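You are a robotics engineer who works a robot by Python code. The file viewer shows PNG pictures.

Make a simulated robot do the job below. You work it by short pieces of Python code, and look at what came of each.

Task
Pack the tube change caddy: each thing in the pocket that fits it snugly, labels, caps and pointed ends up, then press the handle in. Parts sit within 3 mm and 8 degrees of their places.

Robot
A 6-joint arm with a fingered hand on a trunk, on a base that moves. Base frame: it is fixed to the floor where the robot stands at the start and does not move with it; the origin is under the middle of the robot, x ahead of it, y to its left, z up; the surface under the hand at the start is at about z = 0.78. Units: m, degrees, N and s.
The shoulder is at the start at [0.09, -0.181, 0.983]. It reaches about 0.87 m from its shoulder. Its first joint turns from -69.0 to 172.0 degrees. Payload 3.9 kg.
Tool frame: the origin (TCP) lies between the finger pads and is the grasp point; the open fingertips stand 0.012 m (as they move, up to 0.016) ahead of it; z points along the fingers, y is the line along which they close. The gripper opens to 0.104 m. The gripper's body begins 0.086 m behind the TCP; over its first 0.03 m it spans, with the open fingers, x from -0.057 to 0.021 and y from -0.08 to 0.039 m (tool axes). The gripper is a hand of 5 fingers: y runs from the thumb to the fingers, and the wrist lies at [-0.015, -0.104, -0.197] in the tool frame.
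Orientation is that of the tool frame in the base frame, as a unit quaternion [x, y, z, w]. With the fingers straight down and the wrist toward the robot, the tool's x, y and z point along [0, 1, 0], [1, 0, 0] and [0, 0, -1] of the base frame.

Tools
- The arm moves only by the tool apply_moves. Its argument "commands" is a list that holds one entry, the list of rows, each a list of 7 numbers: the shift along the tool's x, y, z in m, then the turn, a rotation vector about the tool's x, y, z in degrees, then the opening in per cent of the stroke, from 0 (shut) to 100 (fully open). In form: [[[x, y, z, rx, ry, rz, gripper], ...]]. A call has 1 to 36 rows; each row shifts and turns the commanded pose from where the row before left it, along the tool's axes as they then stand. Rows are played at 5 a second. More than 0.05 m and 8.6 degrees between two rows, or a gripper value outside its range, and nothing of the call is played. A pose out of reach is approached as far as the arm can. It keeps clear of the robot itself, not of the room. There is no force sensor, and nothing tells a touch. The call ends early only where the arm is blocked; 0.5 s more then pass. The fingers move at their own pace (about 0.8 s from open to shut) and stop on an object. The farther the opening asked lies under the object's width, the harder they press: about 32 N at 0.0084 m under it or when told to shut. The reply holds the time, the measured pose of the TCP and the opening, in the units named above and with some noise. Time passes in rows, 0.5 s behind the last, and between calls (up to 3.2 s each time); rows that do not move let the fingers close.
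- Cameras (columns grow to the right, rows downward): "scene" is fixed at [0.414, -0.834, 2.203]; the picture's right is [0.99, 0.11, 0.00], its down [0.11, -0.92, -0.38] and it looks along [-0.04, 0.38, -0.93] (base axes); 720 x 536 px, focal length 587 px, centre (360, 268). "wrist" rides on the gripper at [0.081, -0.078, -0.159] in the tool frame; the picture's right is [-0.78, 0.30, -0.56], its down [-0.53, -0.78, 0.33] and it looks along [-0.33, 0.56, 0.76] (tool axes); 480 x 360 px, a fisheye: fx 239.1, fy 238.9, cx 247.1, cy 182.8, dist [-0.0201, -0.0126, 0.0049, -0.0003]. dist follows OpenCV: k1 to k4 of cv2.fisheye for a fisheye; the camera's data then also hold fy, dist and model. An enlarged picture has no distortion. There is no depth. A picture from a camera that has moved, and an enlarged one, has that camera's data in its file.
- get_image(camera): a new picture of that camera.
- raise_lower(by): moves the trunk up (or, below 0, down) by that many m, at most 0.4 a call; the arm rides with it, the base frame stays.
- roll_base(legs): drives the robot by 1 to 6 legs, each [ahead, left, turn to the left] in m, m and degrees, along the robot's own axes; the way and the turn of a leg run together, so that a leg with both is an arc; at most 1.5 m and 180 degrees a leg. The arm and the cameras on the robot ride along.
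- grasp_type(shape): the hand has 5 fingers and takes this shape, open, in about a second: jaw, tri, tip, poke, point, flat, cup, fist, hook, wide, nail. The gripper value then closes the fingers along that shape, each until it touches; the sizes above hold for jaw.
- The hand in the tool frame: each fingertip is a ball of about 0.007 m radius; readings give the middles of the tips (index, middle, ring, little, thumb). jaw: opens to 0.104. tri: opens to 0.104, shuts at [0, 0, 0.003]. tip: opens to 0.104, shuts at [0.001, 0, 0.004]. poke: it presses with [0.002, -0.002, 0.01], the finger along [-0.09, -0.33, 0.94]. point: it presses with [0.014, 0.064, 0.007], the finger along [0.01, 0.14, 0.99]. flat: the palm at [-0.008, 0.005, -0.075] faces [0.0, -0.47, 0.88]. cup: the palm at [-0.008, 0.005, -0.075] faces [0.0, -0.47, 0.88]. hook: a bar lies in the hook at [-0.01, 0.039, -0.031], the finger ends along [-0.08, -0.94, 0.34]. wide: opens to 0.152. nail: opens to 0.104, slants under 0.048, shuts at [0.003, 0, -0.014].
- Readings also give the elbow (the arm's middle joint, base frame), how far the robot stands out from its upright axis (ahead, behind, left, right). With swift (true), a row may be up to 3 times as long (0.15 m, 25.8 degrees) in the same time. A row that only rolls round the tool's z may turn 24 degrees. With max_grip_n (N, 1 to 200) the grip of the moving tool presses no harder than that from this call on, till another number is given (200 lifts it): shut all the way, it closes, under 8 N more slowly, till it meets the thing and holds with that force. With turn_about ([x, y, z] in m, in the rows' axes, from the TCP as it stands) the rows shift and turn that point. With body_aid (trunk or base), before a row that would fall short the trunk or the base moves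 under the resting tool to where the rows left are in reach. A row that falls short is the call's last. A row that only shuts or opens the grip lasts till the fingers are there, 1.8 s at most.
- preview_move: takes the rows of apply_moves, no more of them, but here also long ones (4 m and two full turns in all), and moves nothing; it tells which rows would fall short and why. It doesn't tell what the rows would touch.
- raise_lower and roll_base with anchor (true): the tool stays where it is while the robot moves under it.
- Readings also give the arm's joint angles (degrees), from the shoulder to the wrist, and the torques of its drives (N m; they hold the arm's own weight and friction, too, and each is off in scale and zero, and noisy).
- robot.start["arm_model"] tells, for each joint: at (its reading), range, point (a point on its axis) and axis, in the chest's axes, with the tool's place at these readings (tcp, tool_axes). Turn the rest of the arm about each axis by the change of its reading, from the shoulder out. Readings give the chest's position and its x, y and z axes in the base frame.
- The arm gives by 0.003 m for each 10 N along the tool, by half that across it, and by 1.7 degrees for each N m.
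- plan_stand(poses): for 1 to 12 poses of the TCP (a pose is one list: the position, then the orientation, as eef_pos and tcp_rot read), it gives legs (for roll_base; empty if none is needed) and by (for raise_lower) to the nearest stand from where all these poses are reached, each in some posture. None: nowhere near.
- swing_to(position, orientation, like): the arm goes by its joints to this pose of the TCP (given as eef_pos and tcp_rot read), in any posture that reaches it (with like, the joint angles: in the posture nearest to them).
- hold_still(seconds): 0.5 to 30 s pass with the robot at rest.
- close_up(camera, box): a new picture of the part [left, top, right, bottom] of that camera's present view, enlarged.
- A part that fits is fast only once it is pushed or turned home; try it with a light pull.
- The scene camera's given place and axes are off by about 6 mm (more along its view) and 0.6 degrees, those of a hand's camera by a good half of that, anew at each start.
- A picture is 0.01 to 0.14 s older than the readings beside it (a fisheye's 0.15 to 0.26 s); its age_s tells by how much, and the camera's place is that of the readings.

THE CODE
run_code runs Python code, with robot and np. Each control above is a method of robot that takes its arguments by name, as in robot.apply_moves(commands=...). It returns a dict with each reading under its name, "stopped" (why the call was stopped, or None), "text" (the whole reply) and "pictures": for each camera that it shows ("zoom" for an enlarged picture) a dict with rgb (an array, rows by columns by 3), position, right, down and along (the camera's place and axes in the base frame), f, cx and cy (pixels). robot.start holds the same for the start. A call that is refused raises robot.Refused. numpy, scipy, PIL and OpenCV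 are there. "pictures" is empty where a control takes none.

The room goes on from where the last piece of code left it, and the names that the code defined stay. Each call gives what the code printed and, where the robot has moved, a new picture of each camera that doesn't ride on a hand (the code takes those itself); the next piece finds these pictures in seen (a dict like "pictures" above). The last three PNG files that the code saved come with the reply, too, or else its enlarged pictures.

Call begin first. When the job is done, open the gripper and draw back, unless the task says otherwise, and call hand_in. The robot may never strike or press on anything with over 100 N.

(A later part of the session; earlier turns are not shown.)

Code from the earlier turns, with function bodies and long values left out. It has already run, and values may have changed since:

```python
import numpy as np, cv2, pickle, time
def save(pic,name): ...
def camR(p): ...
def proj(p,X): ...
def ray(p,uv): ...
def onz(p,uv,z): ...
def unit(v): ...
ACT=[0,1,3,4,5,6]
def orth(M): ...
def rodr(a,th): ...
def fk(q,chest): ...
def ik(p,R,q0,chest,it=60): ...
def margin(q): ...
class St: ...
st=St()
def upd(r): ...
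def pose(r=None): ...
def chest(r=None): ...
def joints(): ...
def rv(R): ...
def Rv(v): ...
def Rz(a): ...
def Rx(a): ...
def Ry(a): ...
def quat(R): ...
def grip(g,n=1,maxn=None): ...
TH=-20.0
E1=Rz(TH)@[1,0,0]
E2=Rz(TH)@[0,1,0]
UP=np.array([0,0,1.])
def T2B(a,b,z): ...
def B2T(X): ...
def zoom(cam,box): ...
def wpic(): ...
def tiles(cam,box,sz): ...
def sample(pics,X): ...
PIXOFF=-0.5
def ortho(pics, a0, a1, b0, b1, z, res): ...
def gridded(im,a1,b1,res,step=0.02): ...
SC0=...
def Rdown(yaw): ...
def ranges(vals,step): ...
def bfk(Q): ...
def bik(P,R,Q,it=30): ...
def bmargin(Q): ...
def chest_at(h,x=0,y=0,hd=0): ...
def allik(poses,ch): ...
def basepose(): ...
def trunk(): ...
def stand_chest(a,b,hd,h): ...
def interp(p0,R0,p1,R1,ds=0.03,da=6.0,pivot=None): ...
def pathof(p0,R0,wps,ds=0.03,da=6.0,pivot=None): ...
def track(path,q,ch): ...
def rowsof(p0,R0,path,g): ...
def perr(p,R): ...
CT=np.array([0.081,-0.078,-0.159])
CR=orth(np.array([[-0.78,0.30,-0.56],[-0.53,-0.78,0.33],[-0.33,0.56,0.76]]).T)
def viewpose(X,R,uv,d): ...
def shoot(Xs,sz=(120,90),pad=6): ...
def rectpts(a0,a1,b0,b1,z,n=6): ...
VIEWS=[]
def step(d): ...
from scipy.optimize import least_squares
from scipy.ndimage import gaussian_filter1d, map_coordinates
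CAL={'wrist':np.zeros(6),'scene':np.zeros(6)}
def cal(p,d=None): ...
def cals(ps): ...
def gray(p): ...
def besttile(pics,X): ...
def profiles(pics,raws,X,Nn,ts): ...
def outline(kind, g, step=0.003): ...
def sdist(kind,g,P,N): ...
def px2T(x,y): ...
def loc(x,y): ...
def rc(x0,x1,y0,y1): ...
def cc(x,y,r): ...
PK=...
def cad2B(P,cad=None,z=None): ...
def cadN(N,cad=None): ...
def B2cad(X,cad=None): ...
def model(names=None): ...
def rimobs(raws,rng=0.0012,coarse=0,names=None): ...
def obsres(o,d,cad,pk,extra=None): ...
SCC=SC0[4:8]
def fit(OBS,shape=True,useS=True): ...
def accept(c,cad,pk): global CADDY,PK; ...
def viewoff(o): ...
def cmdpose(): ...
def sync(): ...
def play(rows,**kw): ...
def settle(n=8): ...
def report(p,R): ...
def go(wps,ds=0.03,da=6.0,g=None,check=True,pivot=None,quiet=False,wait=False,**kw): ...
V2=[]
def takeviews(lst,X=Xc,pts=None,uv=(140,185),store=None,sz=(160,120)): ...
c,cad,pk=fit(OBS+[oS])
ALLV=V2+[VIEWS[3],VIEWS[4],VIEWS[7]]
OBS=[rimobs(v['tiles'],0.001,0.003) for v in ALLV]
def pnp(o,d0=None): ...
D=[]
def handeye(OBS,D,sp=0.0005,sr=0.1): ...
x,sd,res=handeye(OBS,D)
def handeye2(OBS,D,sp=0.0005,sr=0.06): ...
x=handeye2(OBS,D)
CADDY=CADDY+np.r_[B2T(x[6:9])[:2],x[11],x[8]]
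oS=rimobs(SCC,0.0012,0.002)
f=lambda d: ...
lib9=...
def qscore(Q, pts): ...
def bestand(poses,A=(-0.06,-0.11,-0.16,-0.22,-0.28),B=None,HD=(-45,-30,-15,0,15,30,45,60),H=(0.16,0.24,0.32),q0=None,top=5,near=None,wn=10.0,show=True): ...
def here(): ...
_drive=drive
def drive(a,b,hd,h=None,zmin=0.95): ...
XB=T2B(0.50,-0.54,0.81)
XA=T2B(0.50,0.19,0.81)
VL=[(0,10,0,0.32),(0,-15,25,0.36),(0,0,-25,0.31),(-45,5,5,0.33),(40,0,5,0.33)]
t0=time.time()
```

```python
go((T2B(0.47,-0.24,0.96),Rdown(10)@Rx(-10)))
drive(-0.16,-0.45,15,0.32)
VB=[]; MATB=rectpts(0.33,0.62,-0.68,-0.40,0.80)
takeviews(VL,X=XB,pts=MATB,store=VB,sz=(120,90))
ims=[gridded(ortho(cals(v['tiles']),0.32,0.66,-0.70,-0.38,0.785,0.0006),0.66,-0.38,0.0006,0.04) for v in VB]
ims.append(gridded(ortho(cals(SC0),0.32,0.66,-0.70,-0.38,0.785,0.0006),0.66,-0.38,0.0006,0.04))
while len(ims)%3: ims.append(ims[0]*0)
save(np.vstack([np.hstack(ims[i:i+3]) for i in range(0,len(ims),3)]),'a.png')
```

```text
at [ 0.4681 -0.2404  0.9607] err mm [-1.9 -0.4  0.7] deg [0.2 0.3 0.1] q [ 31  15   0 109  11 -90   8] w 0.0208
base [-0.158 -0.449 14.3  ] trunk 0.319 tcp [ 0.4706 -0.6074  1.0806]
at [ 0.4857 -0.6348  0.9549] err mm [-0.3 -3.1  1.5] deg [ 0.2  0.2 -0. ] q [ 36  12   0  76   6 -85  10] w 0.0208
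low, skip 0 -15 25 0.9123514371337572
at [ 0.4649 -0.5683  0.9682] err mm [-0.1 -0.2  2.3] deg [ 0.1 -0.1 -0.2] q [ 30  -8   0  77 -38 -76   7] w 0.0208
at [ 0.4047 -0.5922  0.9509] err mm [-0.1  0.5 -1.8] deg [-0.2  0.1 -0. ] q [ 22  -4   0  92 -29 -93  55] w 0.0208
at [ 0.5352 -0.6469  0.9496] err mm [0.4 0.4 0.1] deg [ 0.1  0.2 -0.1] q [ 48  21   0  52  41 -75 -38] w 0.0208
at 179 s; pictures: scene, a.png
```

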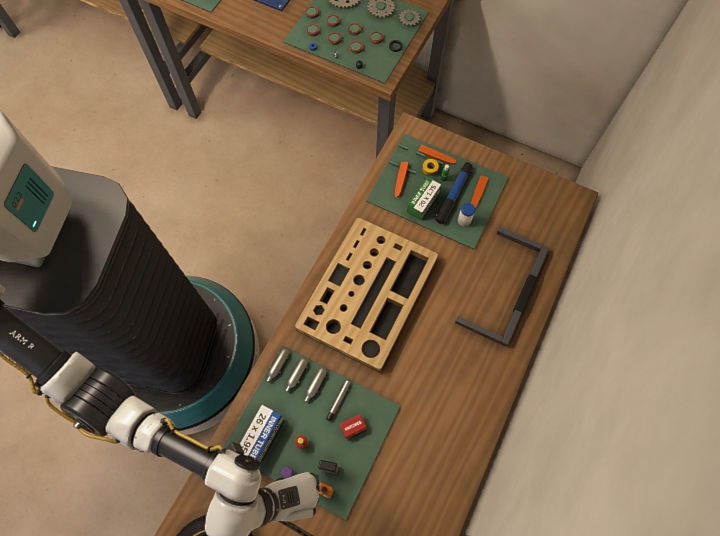

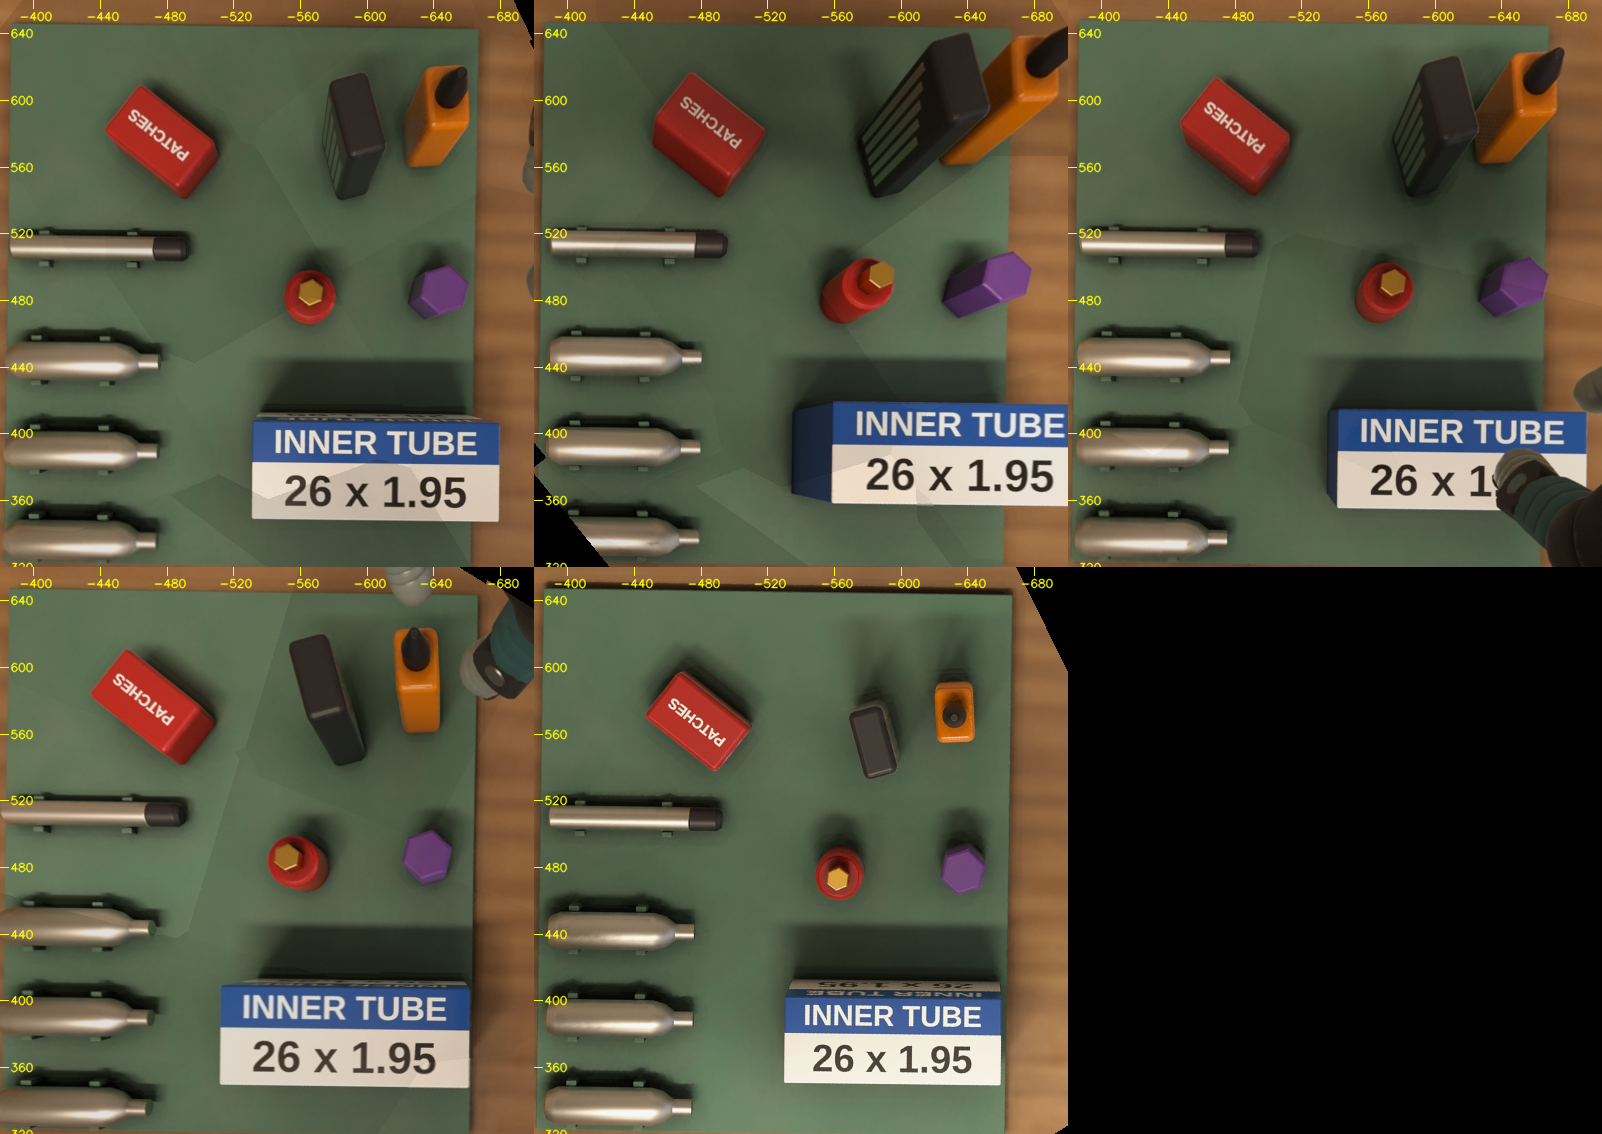

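```python
takeviews([(0,-25,10,0.39)],X=XB,pts=MATB,store=VB,sz=(120,90))
go((T2B(0.47,-0.60,1.0),Rdown(10)))
drive(-0.11,-0.03,45,0.32)
VA=[]; MATA=rectpts(0.36,0.63,0.07,0.31,0.80)
takeviews([(30,10,0,0.32),(30,-20,20,0.39),(30,0,-25,0.31),(-15,5,5,0.33),(70,0,5,0.33)],X=XA,pts=MATA,store=VA,sz=(120,90))
ims=[gridded(ortho(cals(v['tiles']),0.33,0.67,0.03,0.35,0.785,0.0006),0.67,0.35,0.0006,0.04) for v in VA]
ims.append(gridded(ortho(cals(SC0),0.33,0.67,0.03,0.35,0.785,0.0006),0.67,0.35,0.0006,0.04))
while len(ims)%3: ims.append(ims[0]*0)
save(np.vstack([np.hstack(ims[i:i+3]) for i in range(0,len(ims),3)]),'a.png')
lib10=r'''
def lookat(pics,X,half,n=500,up=None):
    # virtual pinhole from the same camera place, centred on X; half = half width in m at X
    C=pics[0]['position']; X=np.asarray(X,float); z=unit(X-C); d=np.linalg.norm(X-C)
    up=UP if up is None else up
    if abs(z@up)>0.95: up=E1
    x=unit(np.cross(z,up)); y=np.cross(z,x); f=n/2*d/half
    u=(np.arange(n)+0.5-n/2)/f; U,V=np.meshgrid(u,u)
    P=C+d*(z+U[...,None]*x+V[...,None]*y)
    return dict(rgb=sample(pics,P),position=C,right=x,down=y,along=z,f=f,cx=n/2,cy=n/2,cam='virt')
def sheet(ims,nc=3):
    ims=[i['rgb'] if isinstance(i,dict) else i for i in ims]; H=max(i.shape[0] for i in ims); W=max(i.shape[1] for i in ims)
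    ims=[np.pad(i,((0,H-i.shape[0]),(0,W-i.shape[1]),(0,0))) for i in ims]; nc=min(nc,len(ims))
    while len(ims)%nc: ims.append(ims[0]*0)
    return np.vstack([np.hstack(ims[i:i+nc]) for i in range(0,len(ims),nc)])
'''
open('lib10.py','w').write(lib10); exec(lib10)
save(sheet([lookat(cals(VB[-1]['tiles']),T2B(0.52,-0.56,0.81),0.12,750),lookat(cals(VA[1]['tiles']),T2B(0.49,0.2,0.80),0.14,750)]),'b.png')
```

```text
at [ 0.3635 -0.667   0.953 ] err mm [-0.3  1.   2.9] deg [-0.3  0.1 -0. ] q [-14  28   0 117   2 -40  37] w 0.0208
at [ 0.4708 -0.5983  1.0005] err mm [0.8 1.7 0.5] deg [0.  0.2 0. ] q [ 30  10   0  93   7 -86   4] w 0.0208
base [-0.115 -0.026 46.   ] trunk 0.319 tcp [0.4997 0.1804 1.0012]
at [0.5322 0.1032 0.9531] err mm [-1.5 -0.4 -0.3] deg [-0.2  0.2 -0.1] q [ 28  19   0  85  12 -87  13] w 0.0208
at [ 0.4785 -0.0064  0.9356] err mm [-1.1 -2.1 -2.3] deg [-0.   0.1  0.2] q [-28  54   0 108  10 -17  65] w 0.0208
at [0.4839 0.1492 0.9693] err mm [0.2 1.  3.4] deg [-0.   0.   0.2] q [ 25  -4   0  87 -34 -80   4] w 0.0208
at [0.4436 0.0966 0.9524] err mm [-0.3 -0.3 -0.3] deg [-0.1 -0.2  0.1] q [ 17   3   0 101 -23 -96  55] w 0.0208
at [0.5857 0.1145 0.9481] err mm [ 1.9  0.  -1.4] deg [-0.  -0.1 -0. ] q [ 39  28   0  63  48 -77 -35] w 0.0208
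at 206 s; pictures: scene, a.png, b.png
```

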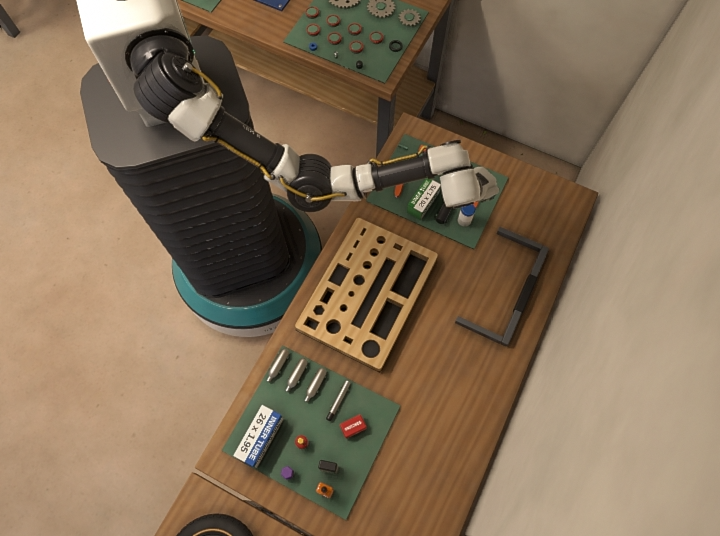

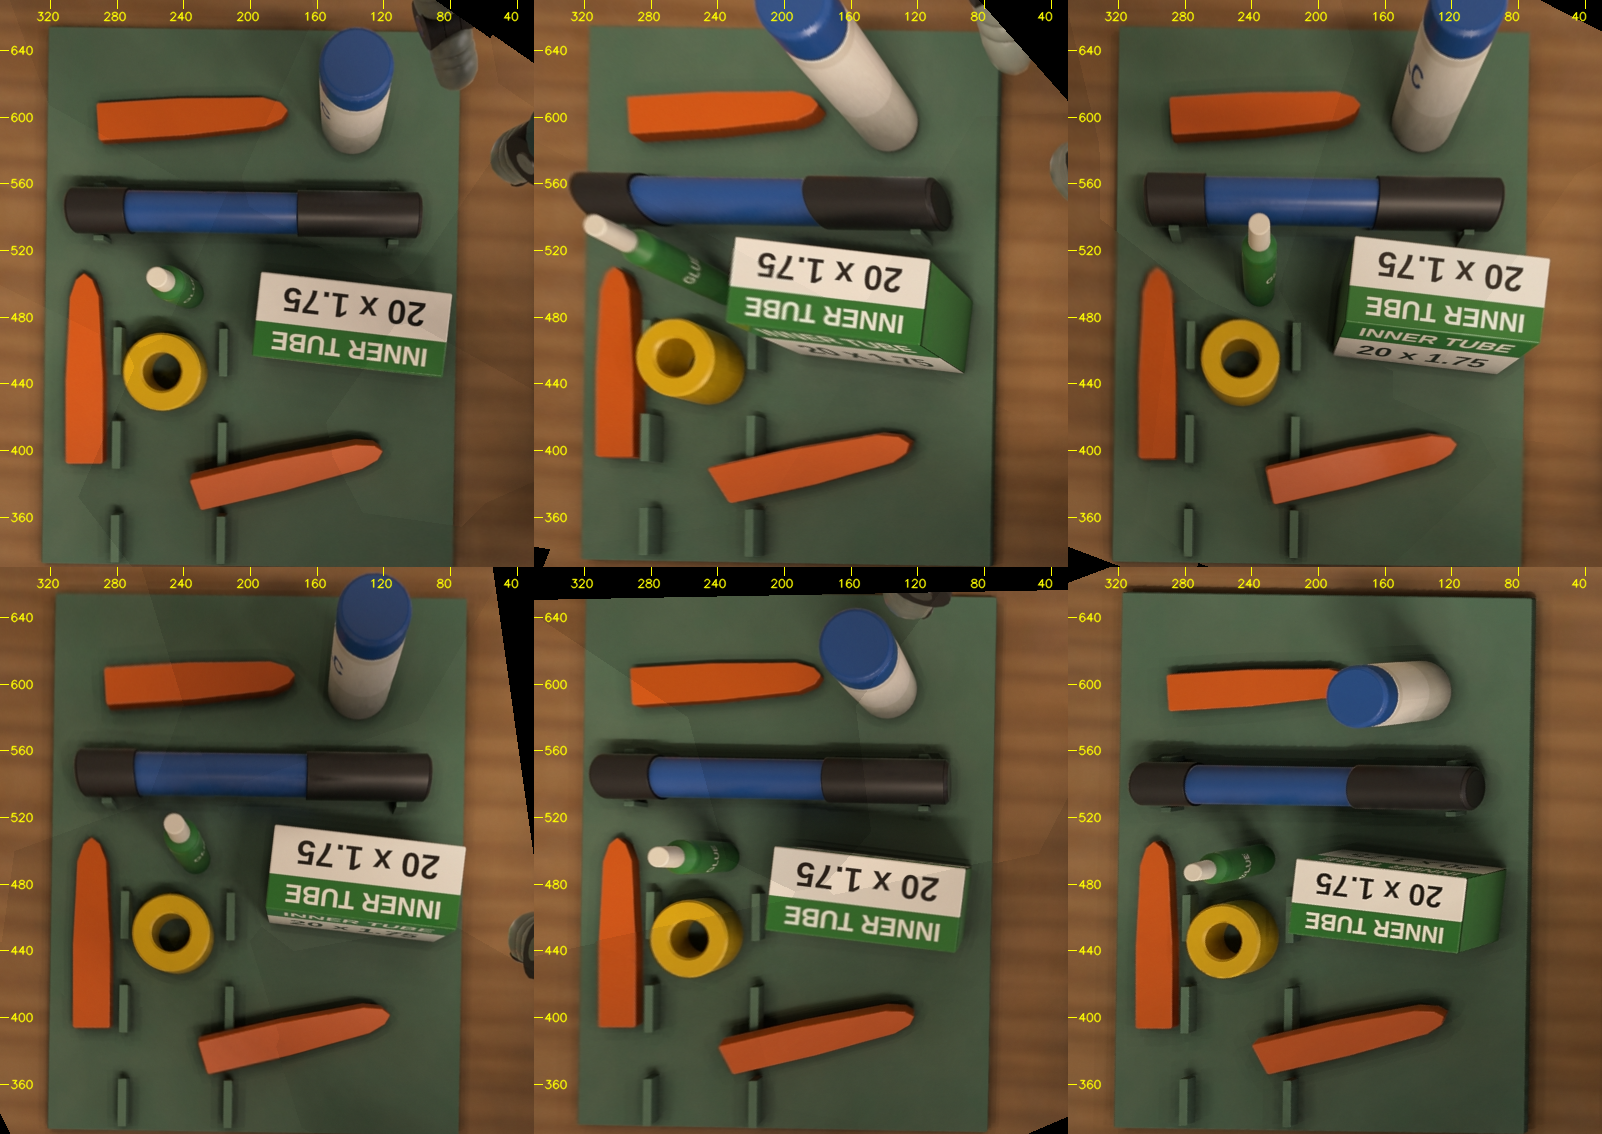

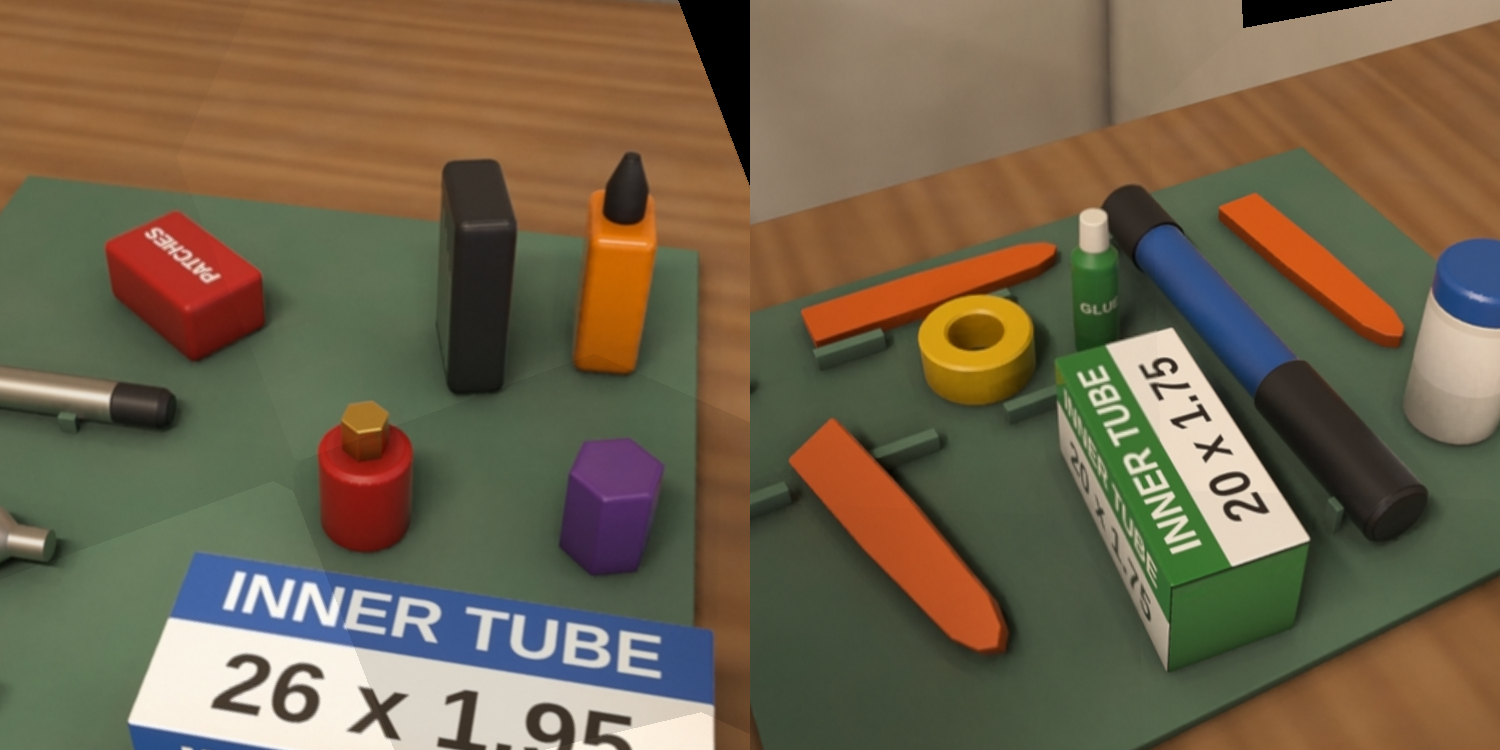

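```python
XH=T2B(0.78,0.015,0.79); HP=rectpts(0.68,0.84,-0.15,0.18,0.79); VH=[]
VLH=[(0,-25,10,0.34),(-30,-20,20,0.36),(30,-25,15,0.36),(0,-10,0,0.30)]
go((T2B(0.55,0.1,1.0),Rdown(35)))
res=bestand([viewpose(XH,Rdown(y)@Rx(rx)@Ry(ry),(140,185),d) for y,rx,ry,d in VLH],A=(-0.04,-0.06),H=(0.16,0.2,0.24,0.28),near=here())
```

```text
at [0.5493 0.0974 1.0011] err mm [-0.7 -2.6  1.1] deg [-0.1 -0.2 -0.2] q [ 26  24   0  94  17 -83  11] w 0.0208
(-0.06, -0.15, 45.0, 0.28) 22.9 [ 12.  25.  80. -20. -42.  62.] [ 37.  21.  57. -13. -56.  42.]
(-0.04, -0.21, 45.0, 0.24) 21.7 [ 18.  17.  86. -23. -52.  55.] [ 41.  15.  61. -18. -64.  42.]
(-0.06, -0.15, 45.0, 0.24) 20.8 [ 13.  27.  88. -15. -50.  58.] [ 38.  22.  64. -10. -64.  39.]
(-0.06, -0.09, 45.0, 0.28) 20.0 [  4.  34.  84. -14. -40.  67.] [ 29.  28.  65.  -4. -58.  41.]
(-0.06, -0.21, 45.0, 0.24) 20.5 [ 21.  18.  81. -22. -50.  55.] [ 45.  15.  54. -18. -61.  42.]
at 208 s; pictures: scene
```

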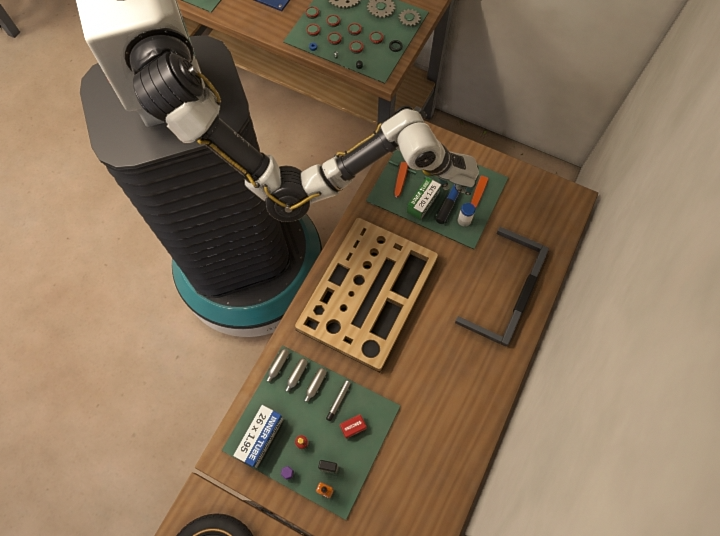

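```python
drive(-0.07,-0.15,45,0.28)
for y,rx,ry,d in [(0,-25,10,0.38),(-30,-20,20,0.40),(30,-25,15,0.40),(0,-10,0,0.32)]:
    print(B2T(viewpose(XH,Rdown(y)@Rx(rx)@Ry(ry),(140,185),d)[0]))
takeviews([(0,-25,10,0.38),(-30,-20,20,0.40),(30,-25,15,0.40),(0,-10,0,0.32)],X=XH,pts=HP,store=VH,sz=(120,90))
save(sheet([lookat(cals(v['tiles']),XH,0.18,750) for v in VH],2),'b.png')
```

```text
base [-0.069 -0.148 45.9  ] trunk 0.28 tcp [ 0.5958 -0.0278  0.9604]
[ 0.651  -0.111   0.9234]
[ 0.5942 -0.0643  0.9248]
[ 0.7334 -0.1808  0.9259]
[ 0.7178 -0.0766  0.92  ]
at [ 0.6512 -0.1093  0.9233] err mm [ 0.2  1.7 -0.1] deg [-0.1  0.   0.2] q [  6  28   0  91 -17 -50  62] w 0.0208
at [ 0.5947 -0.0631  0.9241] err mm [ 0.4  1.1 -0.7] deg [ 0.1 -0.   0.1] q [ 13   9   0  90 -42 -70  83] w 0.0208
at [ 0.7329 -0.1815  0.9258] err mm [-0.6 -0.7 -0.1] deg [ 0.2 -0.1 -0.3] q [ 11  54   0  71  77 -28 -12] w 0.0208
at [ 0.7215 -0.0765  0.9218] err mm [3.6 0.2 1.8] deg [ 0.1  0.  -0.2] q [ 35  22   0  62 -11 -61  42] w 0.0208
at 226 s; pictures: scene, b.png
```

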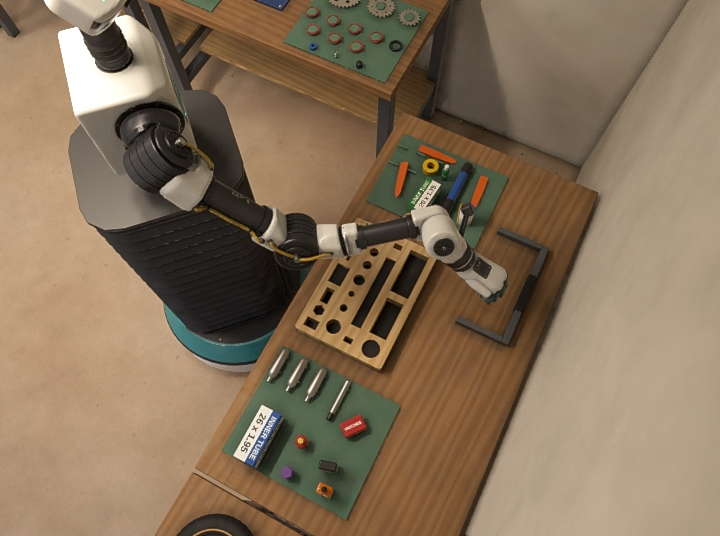

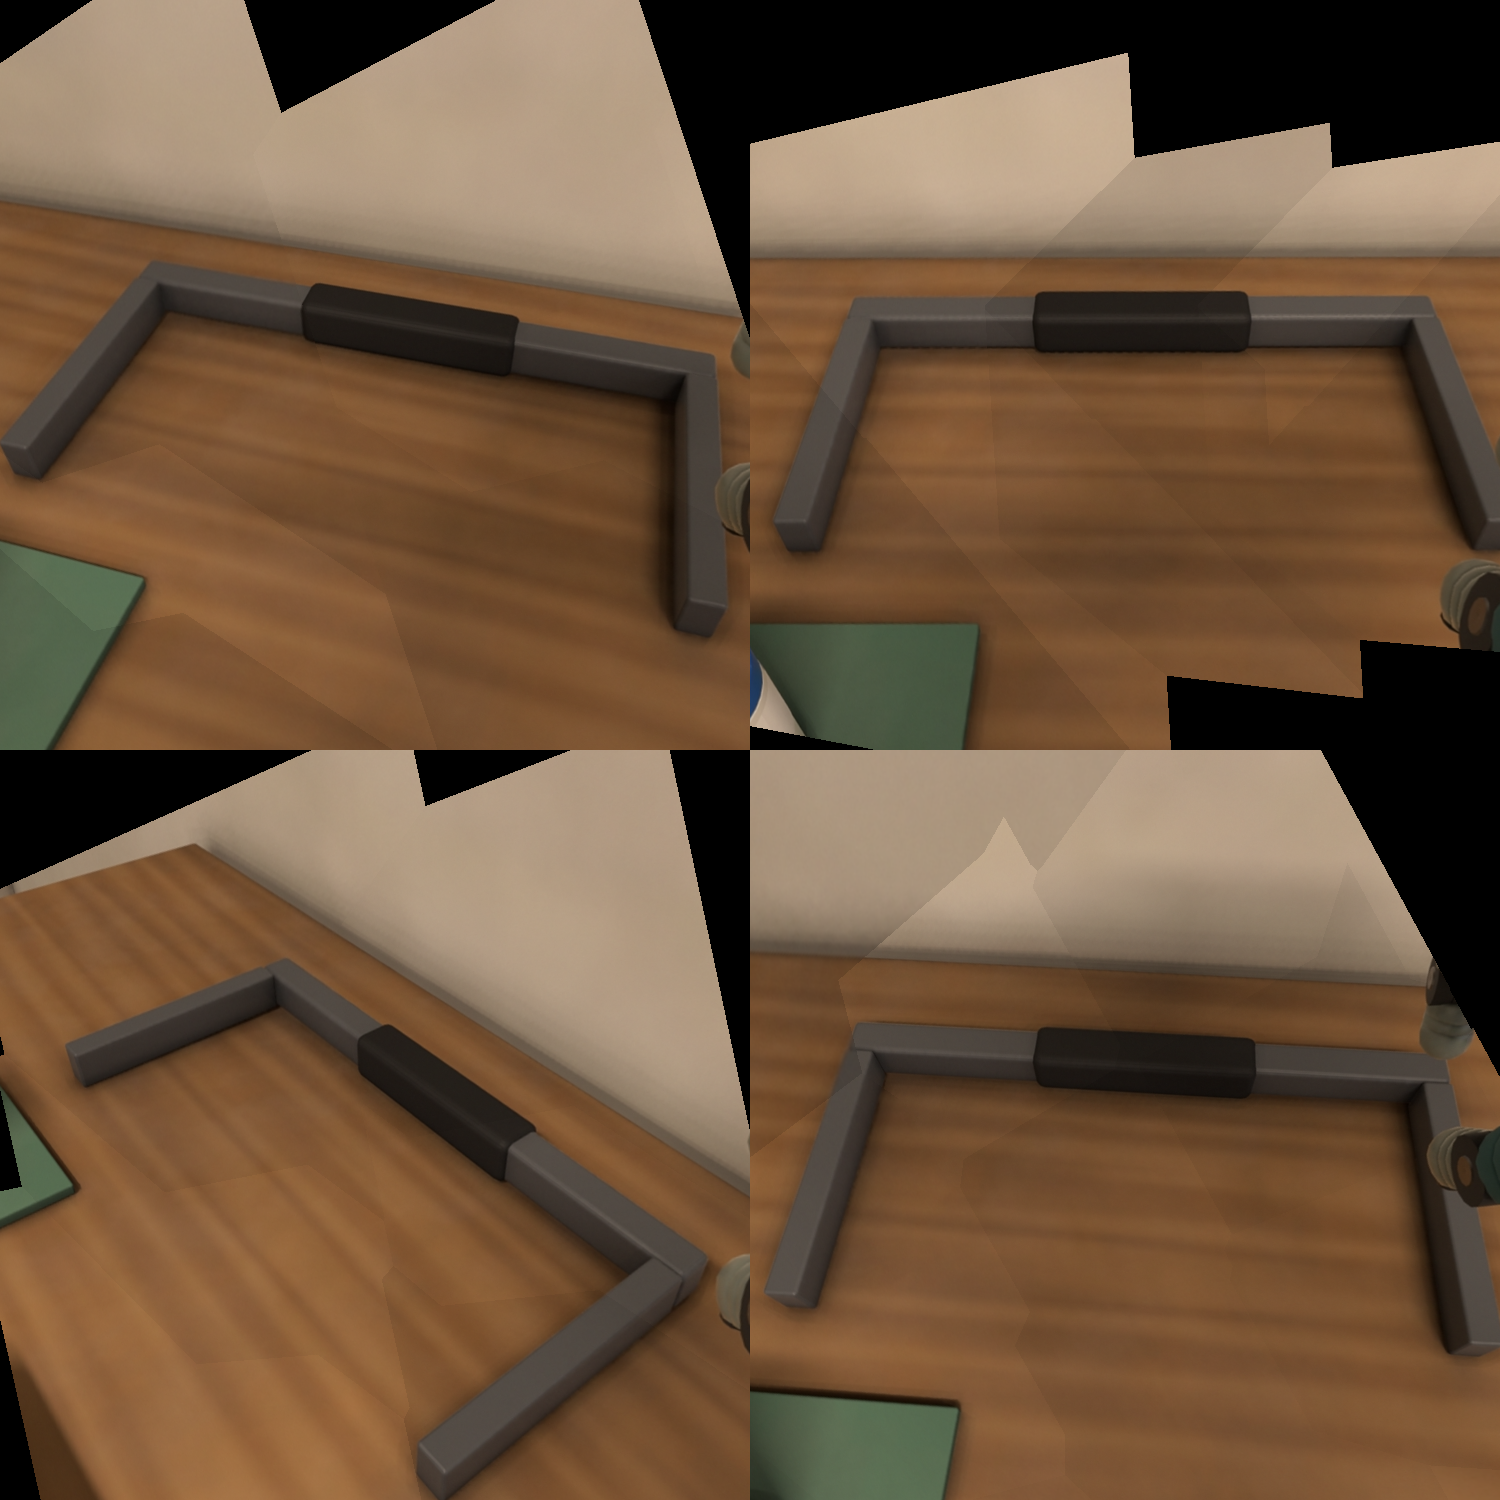

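```python
lib11=r'''
from scipy.spatial import ConvexHull
def ring(d,z,n=48,ph=0): t=ph+np.arange(n)*2*np.pi/n; return np.c_[d/2*np.cos(t),d/2*np.sin(t),np.full(n,z)]
def lathe(prof,n=48,ph=0): return np.vstack([ring(d,z,n,ph) for d,z in prof])
_SP=np.array([[np.cos(e)*np.cos(a),np.cos(e)*np.sin(a),np.sin(e)] for e in np.radians([0,30,60]) for a in np.radians([0,30,60,90])]+[[0,0,1]])
def rbox(lx,ly,z0,z1,r=0,c=(0,0)):
    out=[]
    for sx in(-1,1):
        for sy in(-1,1):
            for sz in(-1,1):
                s=np.array([sx,sy,sz]); p=s*(np.array([lx,ly,z1-z0])/2-r)+[c[0],c[1],(z0+z1)/2]
                out.append(p+r*_SP*s if r else p[None])
    return np.vstack(out)
def cyl(d,z0,z1,r=0.001): return lathe([(d-2*r,z0),(d-0.586*r,z0+0.293*r),(d,z0+r),(d,z1-r),(d-0.586*r,z1-0.293*r),(d-2*r,z1)])
HX=2/np.sqrt(3)
SH={
 'box':lambda s:[rbox(s[0],s[1],0,s[2])],
 'rbox':lambda s:[rbox(s[0],s[1],0,s[2],s[3])],
 'oil':lambda s:[rbox(s[0],s[1],0,s[2],0.003),lathe([(0.013,s[2]),(0.013,s[2]+0.006),(0.004,s[3])],24)],
 'hex':lambda s:[lathe([(s[0]*HX-0.002,0),(s[0]*HX,0.001),(s[0]*HX,s[1]-0.001),(s[0]*HX-0.002,s[1])],6)],
 'cyl2':lambda s:[cyl(s[0],0,s[1],0.002),cyl(s[2],s[1],s[3],0.0008)],
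 'cyl':lambda s:[cyl(s[0],0,s[1],0.0012)],
 'glue':lambda s:[lathe([(s[0]-0.002,0),(s[0],0.001),(s[0],s[1]-0.005),(s[2],s[1])]),cyl(s[2],s[1],s[3],0.001)],
 'co2':lambda s:[lathe([(s[0]-0.009,0),(s[0]-0.002,0.003),(s[0],0.007),(s[0],s[1]-0.013),(s[0]-0.004,s[1]-0.006),(s[2]+0.001,s[1])]),cyl(s[2],s[1],s[3],0.0004)],
 'pump':lambda s:[cyl(s[0],0,0.068,0.002),cyl(s[2],0.068,s[1]-0.033),cyl(s[0],s[1]-0.033,s[1],0.002)],
 'lever':lambda s:[np.array([[x*w/2,y*s[1]/2,z] for w,z in [(s[0],0),(s[0],s[2]*0.5),(s[3],s[2]-0.017),(s[4],s[2]-0.005),(0.002,s[2])] for x in(-1,1) for y in(-1,1)])],
}
class Obj:
    def __init__(o,kind,s,p,R): o.kind=kind; o.s=np.array(s,float); o.p=np.array(p,float); o.R=np.array(R,float)
    def parts(o,s=None,p=None,R=None):
        R=o.R if R is None else R; p=o.p if p is None else p
        return [v@R.T+p for v in SH[o.kind](o.s if s is None else s)]
    def copy(o): return Obj(o.kind,o.s,o.p,o.R)
    def ctr(o):
        V=np.vstack(o.parts()); return (V.max(0)+V.min(0))/2, np.linalg.norm(np.ptp(V,axis=0))/2
    def __repr__(o):
        t=B2T(o.p)*1000; z=B2T(o.R[:,2]); x=B2T(o.R[:,0])
        return '%s s=%s p=%s z=%s x=%s yaw=%.1f'%(o.kind,(o.s*1000).round(1),t.round(1),z.round(3),x.round(3),np.degrees(np.arctan2(x[1],x[0])))
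def feat(v):
    if 'feat' not in v:
        a=cv2.GaussianBlur(v['rgb'].astype(np.float32),(0,0),1.0)+12; s=a.sum(2,keepdims=True)
        v['feat']=np.concatenate([a/s*3,0.45*np.log(s)],2).astype(np.float32); v['valid']=cv2.erode((v['rgb'].max(2)>0).astype(np.uint8),np.ones((7,7),np.uint8))
    return v['feat']
def contour(o,v,step=4):
    parts=o.parts(); U=[proj(v,V) for V in parts]; Hs=[ConvexHull(u) for u in U]; out=[]; off=np.r_[0,np.cumsum([len(V) for V in parts])]
    for k,(u,H) in enumerate(zip(U,Hs)):
        vi=H.vertices; vj=np.roll(vi,-1); L=np.linalg.norm(u[vj]-u[vi],axis=1); cs=np.r_[0,np.cumsum(L)]
        s=np.arange(step/2,cs[-1],step); e=np.searchsorted(cs,s)-1; t=(s-cs[e])/L[e]
        P=u[vi[e]]*(1-t[:,None])+u[vj[e]]*t[:,None]; d=(u[vj[e]]-u[vi[e]])/L[e][:,None]; N=np.c_[d[:,1],-d[:,0]]
        ok=np.ones(len(P),bool)
        for m,H2 in enumerate(Hs):
            if m!=k: ok&=((P+N*1.0)@H2.equations[:,:2].T+H2.equations[:,2]).max(1)>1.0
        out.append(np.c_[vi[e]+off[k],vj[e]+off[k],t,P,N][ok])
    return np.vstack(out)
def findedges(o,v,rng):
    c=contour(o,v); F=feat(v); pxm=v['f']/np.linalg.norm(o.ctr()[0]-v['position']); r=max(2.5,rng*pxm)
    ts=np.arange(-r-3,r+3.01,0.5); P=c[:,None,3:5]+c[:,None,5:7]*ts[None,:,None]+PIXOFF; Pf=P.astype(np.float32)
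    pr=cv2.remap(F,Pf[...,0],Pf[...,1],cv2.INTER_LINEAR,borderMode=cv2.BORDER_REPLICATE)
    val=cv2.remap(v['valid'],Pf[...,0],Pf[...,1],cv2.INTER_NEAREST).min(1)>0
    if 'mask' in v: val&=cv2.remap(v['mask'],Pf[...,0],Pf[...,1],cv2.INTER_NEAREST).max(1)==0
    g=np.linalg.norm(gaussian_filter1d(pr,2,axis=1,order=1,mode='nearest'),axis=2); gw=g*np.exp(-0.5*(ts/(r*1.2))**2); gw[:,:6]=0; gw[:,-6:]=0
    pk=np.zeros_like(g,bool); pk[:,1:-1]=(g[:,1:-1]>=g[:,:-2])&(g[:,1:-1]>=g[:,2:]); gw*=pk
    j=np.clip(gw.argmax(1),1,len(ts)-2); ar=np.arange(len(j)); a,b,cc=g[ar,j-1],g[ar,j],g[ar,j+1]
    t=ts[j]+0.5*np.clip(0.5*(a-cc)/np.minimum(a-2*b+cc,-1e-9),-1,1)
    ok=val&(gw[ar,j]>0.006); w=np.clip(b/0.03,0.2,1)
    return dict(i=c[ok,0].astype(int),j=c[ok,1].astype(int),t=c[ok,2],E=(c[:,3:5]+c[:,5:7]*t[:,None])[ok],N=c[ok,5:7],w=w[ok],pxm=pxm,n=int(val.sum()))
def fitobj(o,views,sp=(0.005,0.005,0.002),sr=(0.01,0.01,10),ss=None,rngs=(0.004,0.003,0.002,0.0012,0.0008),frame=None,pivot=None,svw=0.0005,verbose=True):
    # priors about the given pose; sp, sr in the axes of frame (default: table)
    Fm=np.stack([E1,E2,UP],1) if frame is None else frame; o0=o.copy(); o=o.copy(); ns=len(o.s)
    ss=np.full(ns,1e-6) if ss is None else np.maximum(np.asarray(ss,float),1e-6); pv=o0.p if pivot is None else np.asarray(pivot)
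    nv=len(views); sig=np.r_[sp,sr,ss,np.full(2*nv,svw if nv>1 else 1e-6)]; x=np.zeros(len(sig))
    def mk(x):
        x=x*sig; W=Rv(Fm@x[3:6]); return Obj(o0.kind,o0.s+x[6:6+ns],pv+W@(o0.p-pv)+Fm@x[:3],W@o0.R),x[6+ns:].reshape(nv,2)
    for rng in rngs:
        o,sh=mk(x); vs=[dict(v,cx=v['cx']+s[0]*v['f']/np.linalg.norm(o.ctr()[0]-v['position']),cy=v['cy']+s[1]*v['f']/np.linalg.norm(o.ctr()[0]-v['position']),feat=feat(v),valid=v['valid']) for v,s in zip(views,sh)]
        Es=[findedges(o,v,rng) for v in vs]
        def res(x):
            oo,sh=mk(x); V=np.vstack(oo.parts()); r=[]
            for v,e,s in zip(views,Es,sh):
                if not len(e['i']): continue
                u=proj(v,V); P=u[e['i']]*(1-e['t'][:,None])+u[e['j']]*e['t'][:,None]
                r.append((((P-e['E'])/e['pxm']+s)*e['N']).sum(1))
            return np.concatenate(r)
        W=np.concatenate([e['w'] for e in Es]); sc=max(0.00015,rng/5)
        for it in range(5):
            r0=res(x); act=[k for k in range(len(x)) if (sig[k]>2e-6 and not(3<=k<6 and sig[k]<0.02))]
            J=np.stack([(res(x+1e-3*np.eye(len(x))[k])-r0)/1e-3 for k in act],1)
            w=W/(1+(r0/sc)**2)/0.0006**2; Hh=J.T@(J*w[:,None])+np.eye(len(act))
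            x[act]-=np.linalg.solve(Hh,J.T@(w*r0)+x[act])
    o,sh=mk(x); r0=res(x); sd=np.zeros(len(x)); sd[act]=np.sqrt(np.diag(np.linalg.inv(Hh))); o.sd=(sd*sig)[:6]; o.dx=(x*sig)[:6]; o.Es=Es; o.sh=sh
    o.inl=float((np.abs(r0)<0.0004).sum()/max(1,sum(e['n'] for e in Es)))
    if verbose: print(o,'| inl %.2f'%o.inl,'d',(o.dx*[1e3,1e3,1e3,1,1,1]).round(1),'sd',(o.sd*[1e3,1e3,1e3,1,1,1]).round(1))
    return o
def overlay(o,v,k=None,col=(0,255,255)):
    im=v['rgb'].copy()
    if 'mask' in v: im[v['mask']>0]=(im[v['mask']>0]*0.75+np.array([0,0,50])).astype(np.uint8)
    for oo in (o if isinstance(o,list) else [o]):
        c=contour(oo,v,5); s=np.zeros(2)
        if k is not None and hasattr(oo,'sh'): s=oo.sh[k]*v['f']/np.linalg.norm(oo.ctr()[0]-v['position'])
        for p in c[:,3:5]+s: cv2.circle(im,(int(round((p[0]-0.5)*8)),int(round((p[1]-0.5)*8))),5,col,-1,cv2.LINE_AA,3)
    return im
def objviews(o,sets,n=360,mg=0.012):
    c,r=o.ctr(); return [lookat(s,c,r+mg,n) for s in sets]
def Rup(yaw): return Rz(TH+yaw)
def Rlie(yaw):
    # z (the pointed end) along this heading, y up
    z=Rz(TH+yaw)@[1,0,0]; return np.stack([np.cross(UP,z),UP,z],1)
'''
open('lib11.py','w').write(lib11); exec(lib11)
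ZM=0.783
def mm(*a): return np.array(a)/1000
def P(a,b,z=ZM*1000): return T2B(a/1000,b/1000,z/1000)
OB={
'big':Obj('box',mm(125,50,45),P(388,-597),Rup(89)),
'patch':Obj('rbox',mm(54,34,24,3),P(574,-479),Rup(50)),
'multi':Obj('rbox',mm(40,20,70,3),P(561,-586),Rup(11)),
'orange':Obj('oil',mm(32,22,55,75),P(576,-633),Rup(0)),
'hex':Obj('hex',mm(24,36),P(481,-637),Rup(8)),
'infl':Obj('cyl2',mm(28,33,13,45),P(480,-564),Rup(0)),
}
SB=[cals(v['tiles']) for v in VB]+[cals(SC0)]; SA=[cals(v['tiles']) for v in VA]+[cals(SC0)]
def gridfit(o,views,idx,vals):
    best=None
    for val in vals:
        oo=o.copy(); d=val-oo.s[idx[0]]; oo.s[idx]+=d; sc=0
        for v in views:
            e=findedges(oo,v,0.0015); sc+=e['w'].sum()/max(e['n'],1)
        if best is None or sc>best[0]: best=(sc,oo)
    return best[1]
t0=time.time(); rows=[]
for n,idx,ss in [('big',[2],mm(1,1,5)),('patch',[2],mm(1,1,5,1)),('multi',[2],mm(1,1,5,1)),('orange',[2,3],mm(1,1,5,5)),('hex',[1],mm(1,5)),('infl',[1,3],mm(1,5,2,5))]:
    o=OB[n]; vs=objviews(o,SB,300,0.02)
    o=gridfit(o,vs,idx,o.s[idx[0]]+np.arange(-0.012,0.0121,0.002))
    o=fitobj(o,vs,ss=ss); OB[n]=o; rows+=[overlay(o,v,k) for k,v in enumerate(vs)]
save(sheet(rows,6),'a.png'); print(time.time()-t0)
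```

```text
box s=[125.2  50.3  52.8] p=[ 387.7 -596.7  786.9] z=[0. 0. 1.] x=[0.012 1.    0.   ] yaw=89.3 | inl 0.88 d [-0.3  0.3  3.9  0.   0.   0.3] sd [0.2 0.2 0.5 0.  0.  0. ]
rbox s=[53.9 34.  26.   3.6] p=[ 569.2 -480.7  785.6] z=[0. 0. 1.] x=[0.621 0.784 0.   ] yaw=51.6 | inl 0.88 d [-4.8 -1.7  2.6  0.   0.   1.6] sd [0.3 0.2 0.6 0.  0.  0.2]
rbox s=[39.5 19.6 72.2  4.1] p=[ 560.4 -585.9  785.3] z=[0. 0. 1.] x=[0.966 0.259 0.   ] yaw=15.0 | inl 0.85 d [-0.6  0.1  2.3  0.   0.   4. ] sd [0.3 0.2 0.6 0.  0.  0.2]
oil s=[31.3 21.6 57.9 80.7] p=[ 575.7 -632.6  785.9] z=[0. 0. 1.] x=[0.999 0.045 0.   ] yaw=2.6 | inl 0.68 d [-0.3  0.4  2.9  0.   0.   2.6] sd [0.3 0.2 0.6 0.  0.  0.4]
hex s=[24.1 33.3] p=[ 482.3 -637.1  786.2] z=[0. 0. 1.] x=[ 0.973 -0.23   0.   ] yaw=-13.3 | inl 0.97 d [  1.3  -0.1   3.2   0.    0.  -21.3] sd [0.2 0.2 0.6 0.  0.  0.5]
cyl2 s=[28.  30.9 13.  43.6] p=[ 479.3 -564.4  786.1] z=[0. 0. 1.] x=[1.    0.007 0.   ] yaw=0.4 | inl 0.93 d [-0.7 -0.4  3.1  0.   0.   0.4] sd [0.2 0.2 0.6 0.  0.  3.7]
7.926119089126587
at 226 s; pictures: a.png
```

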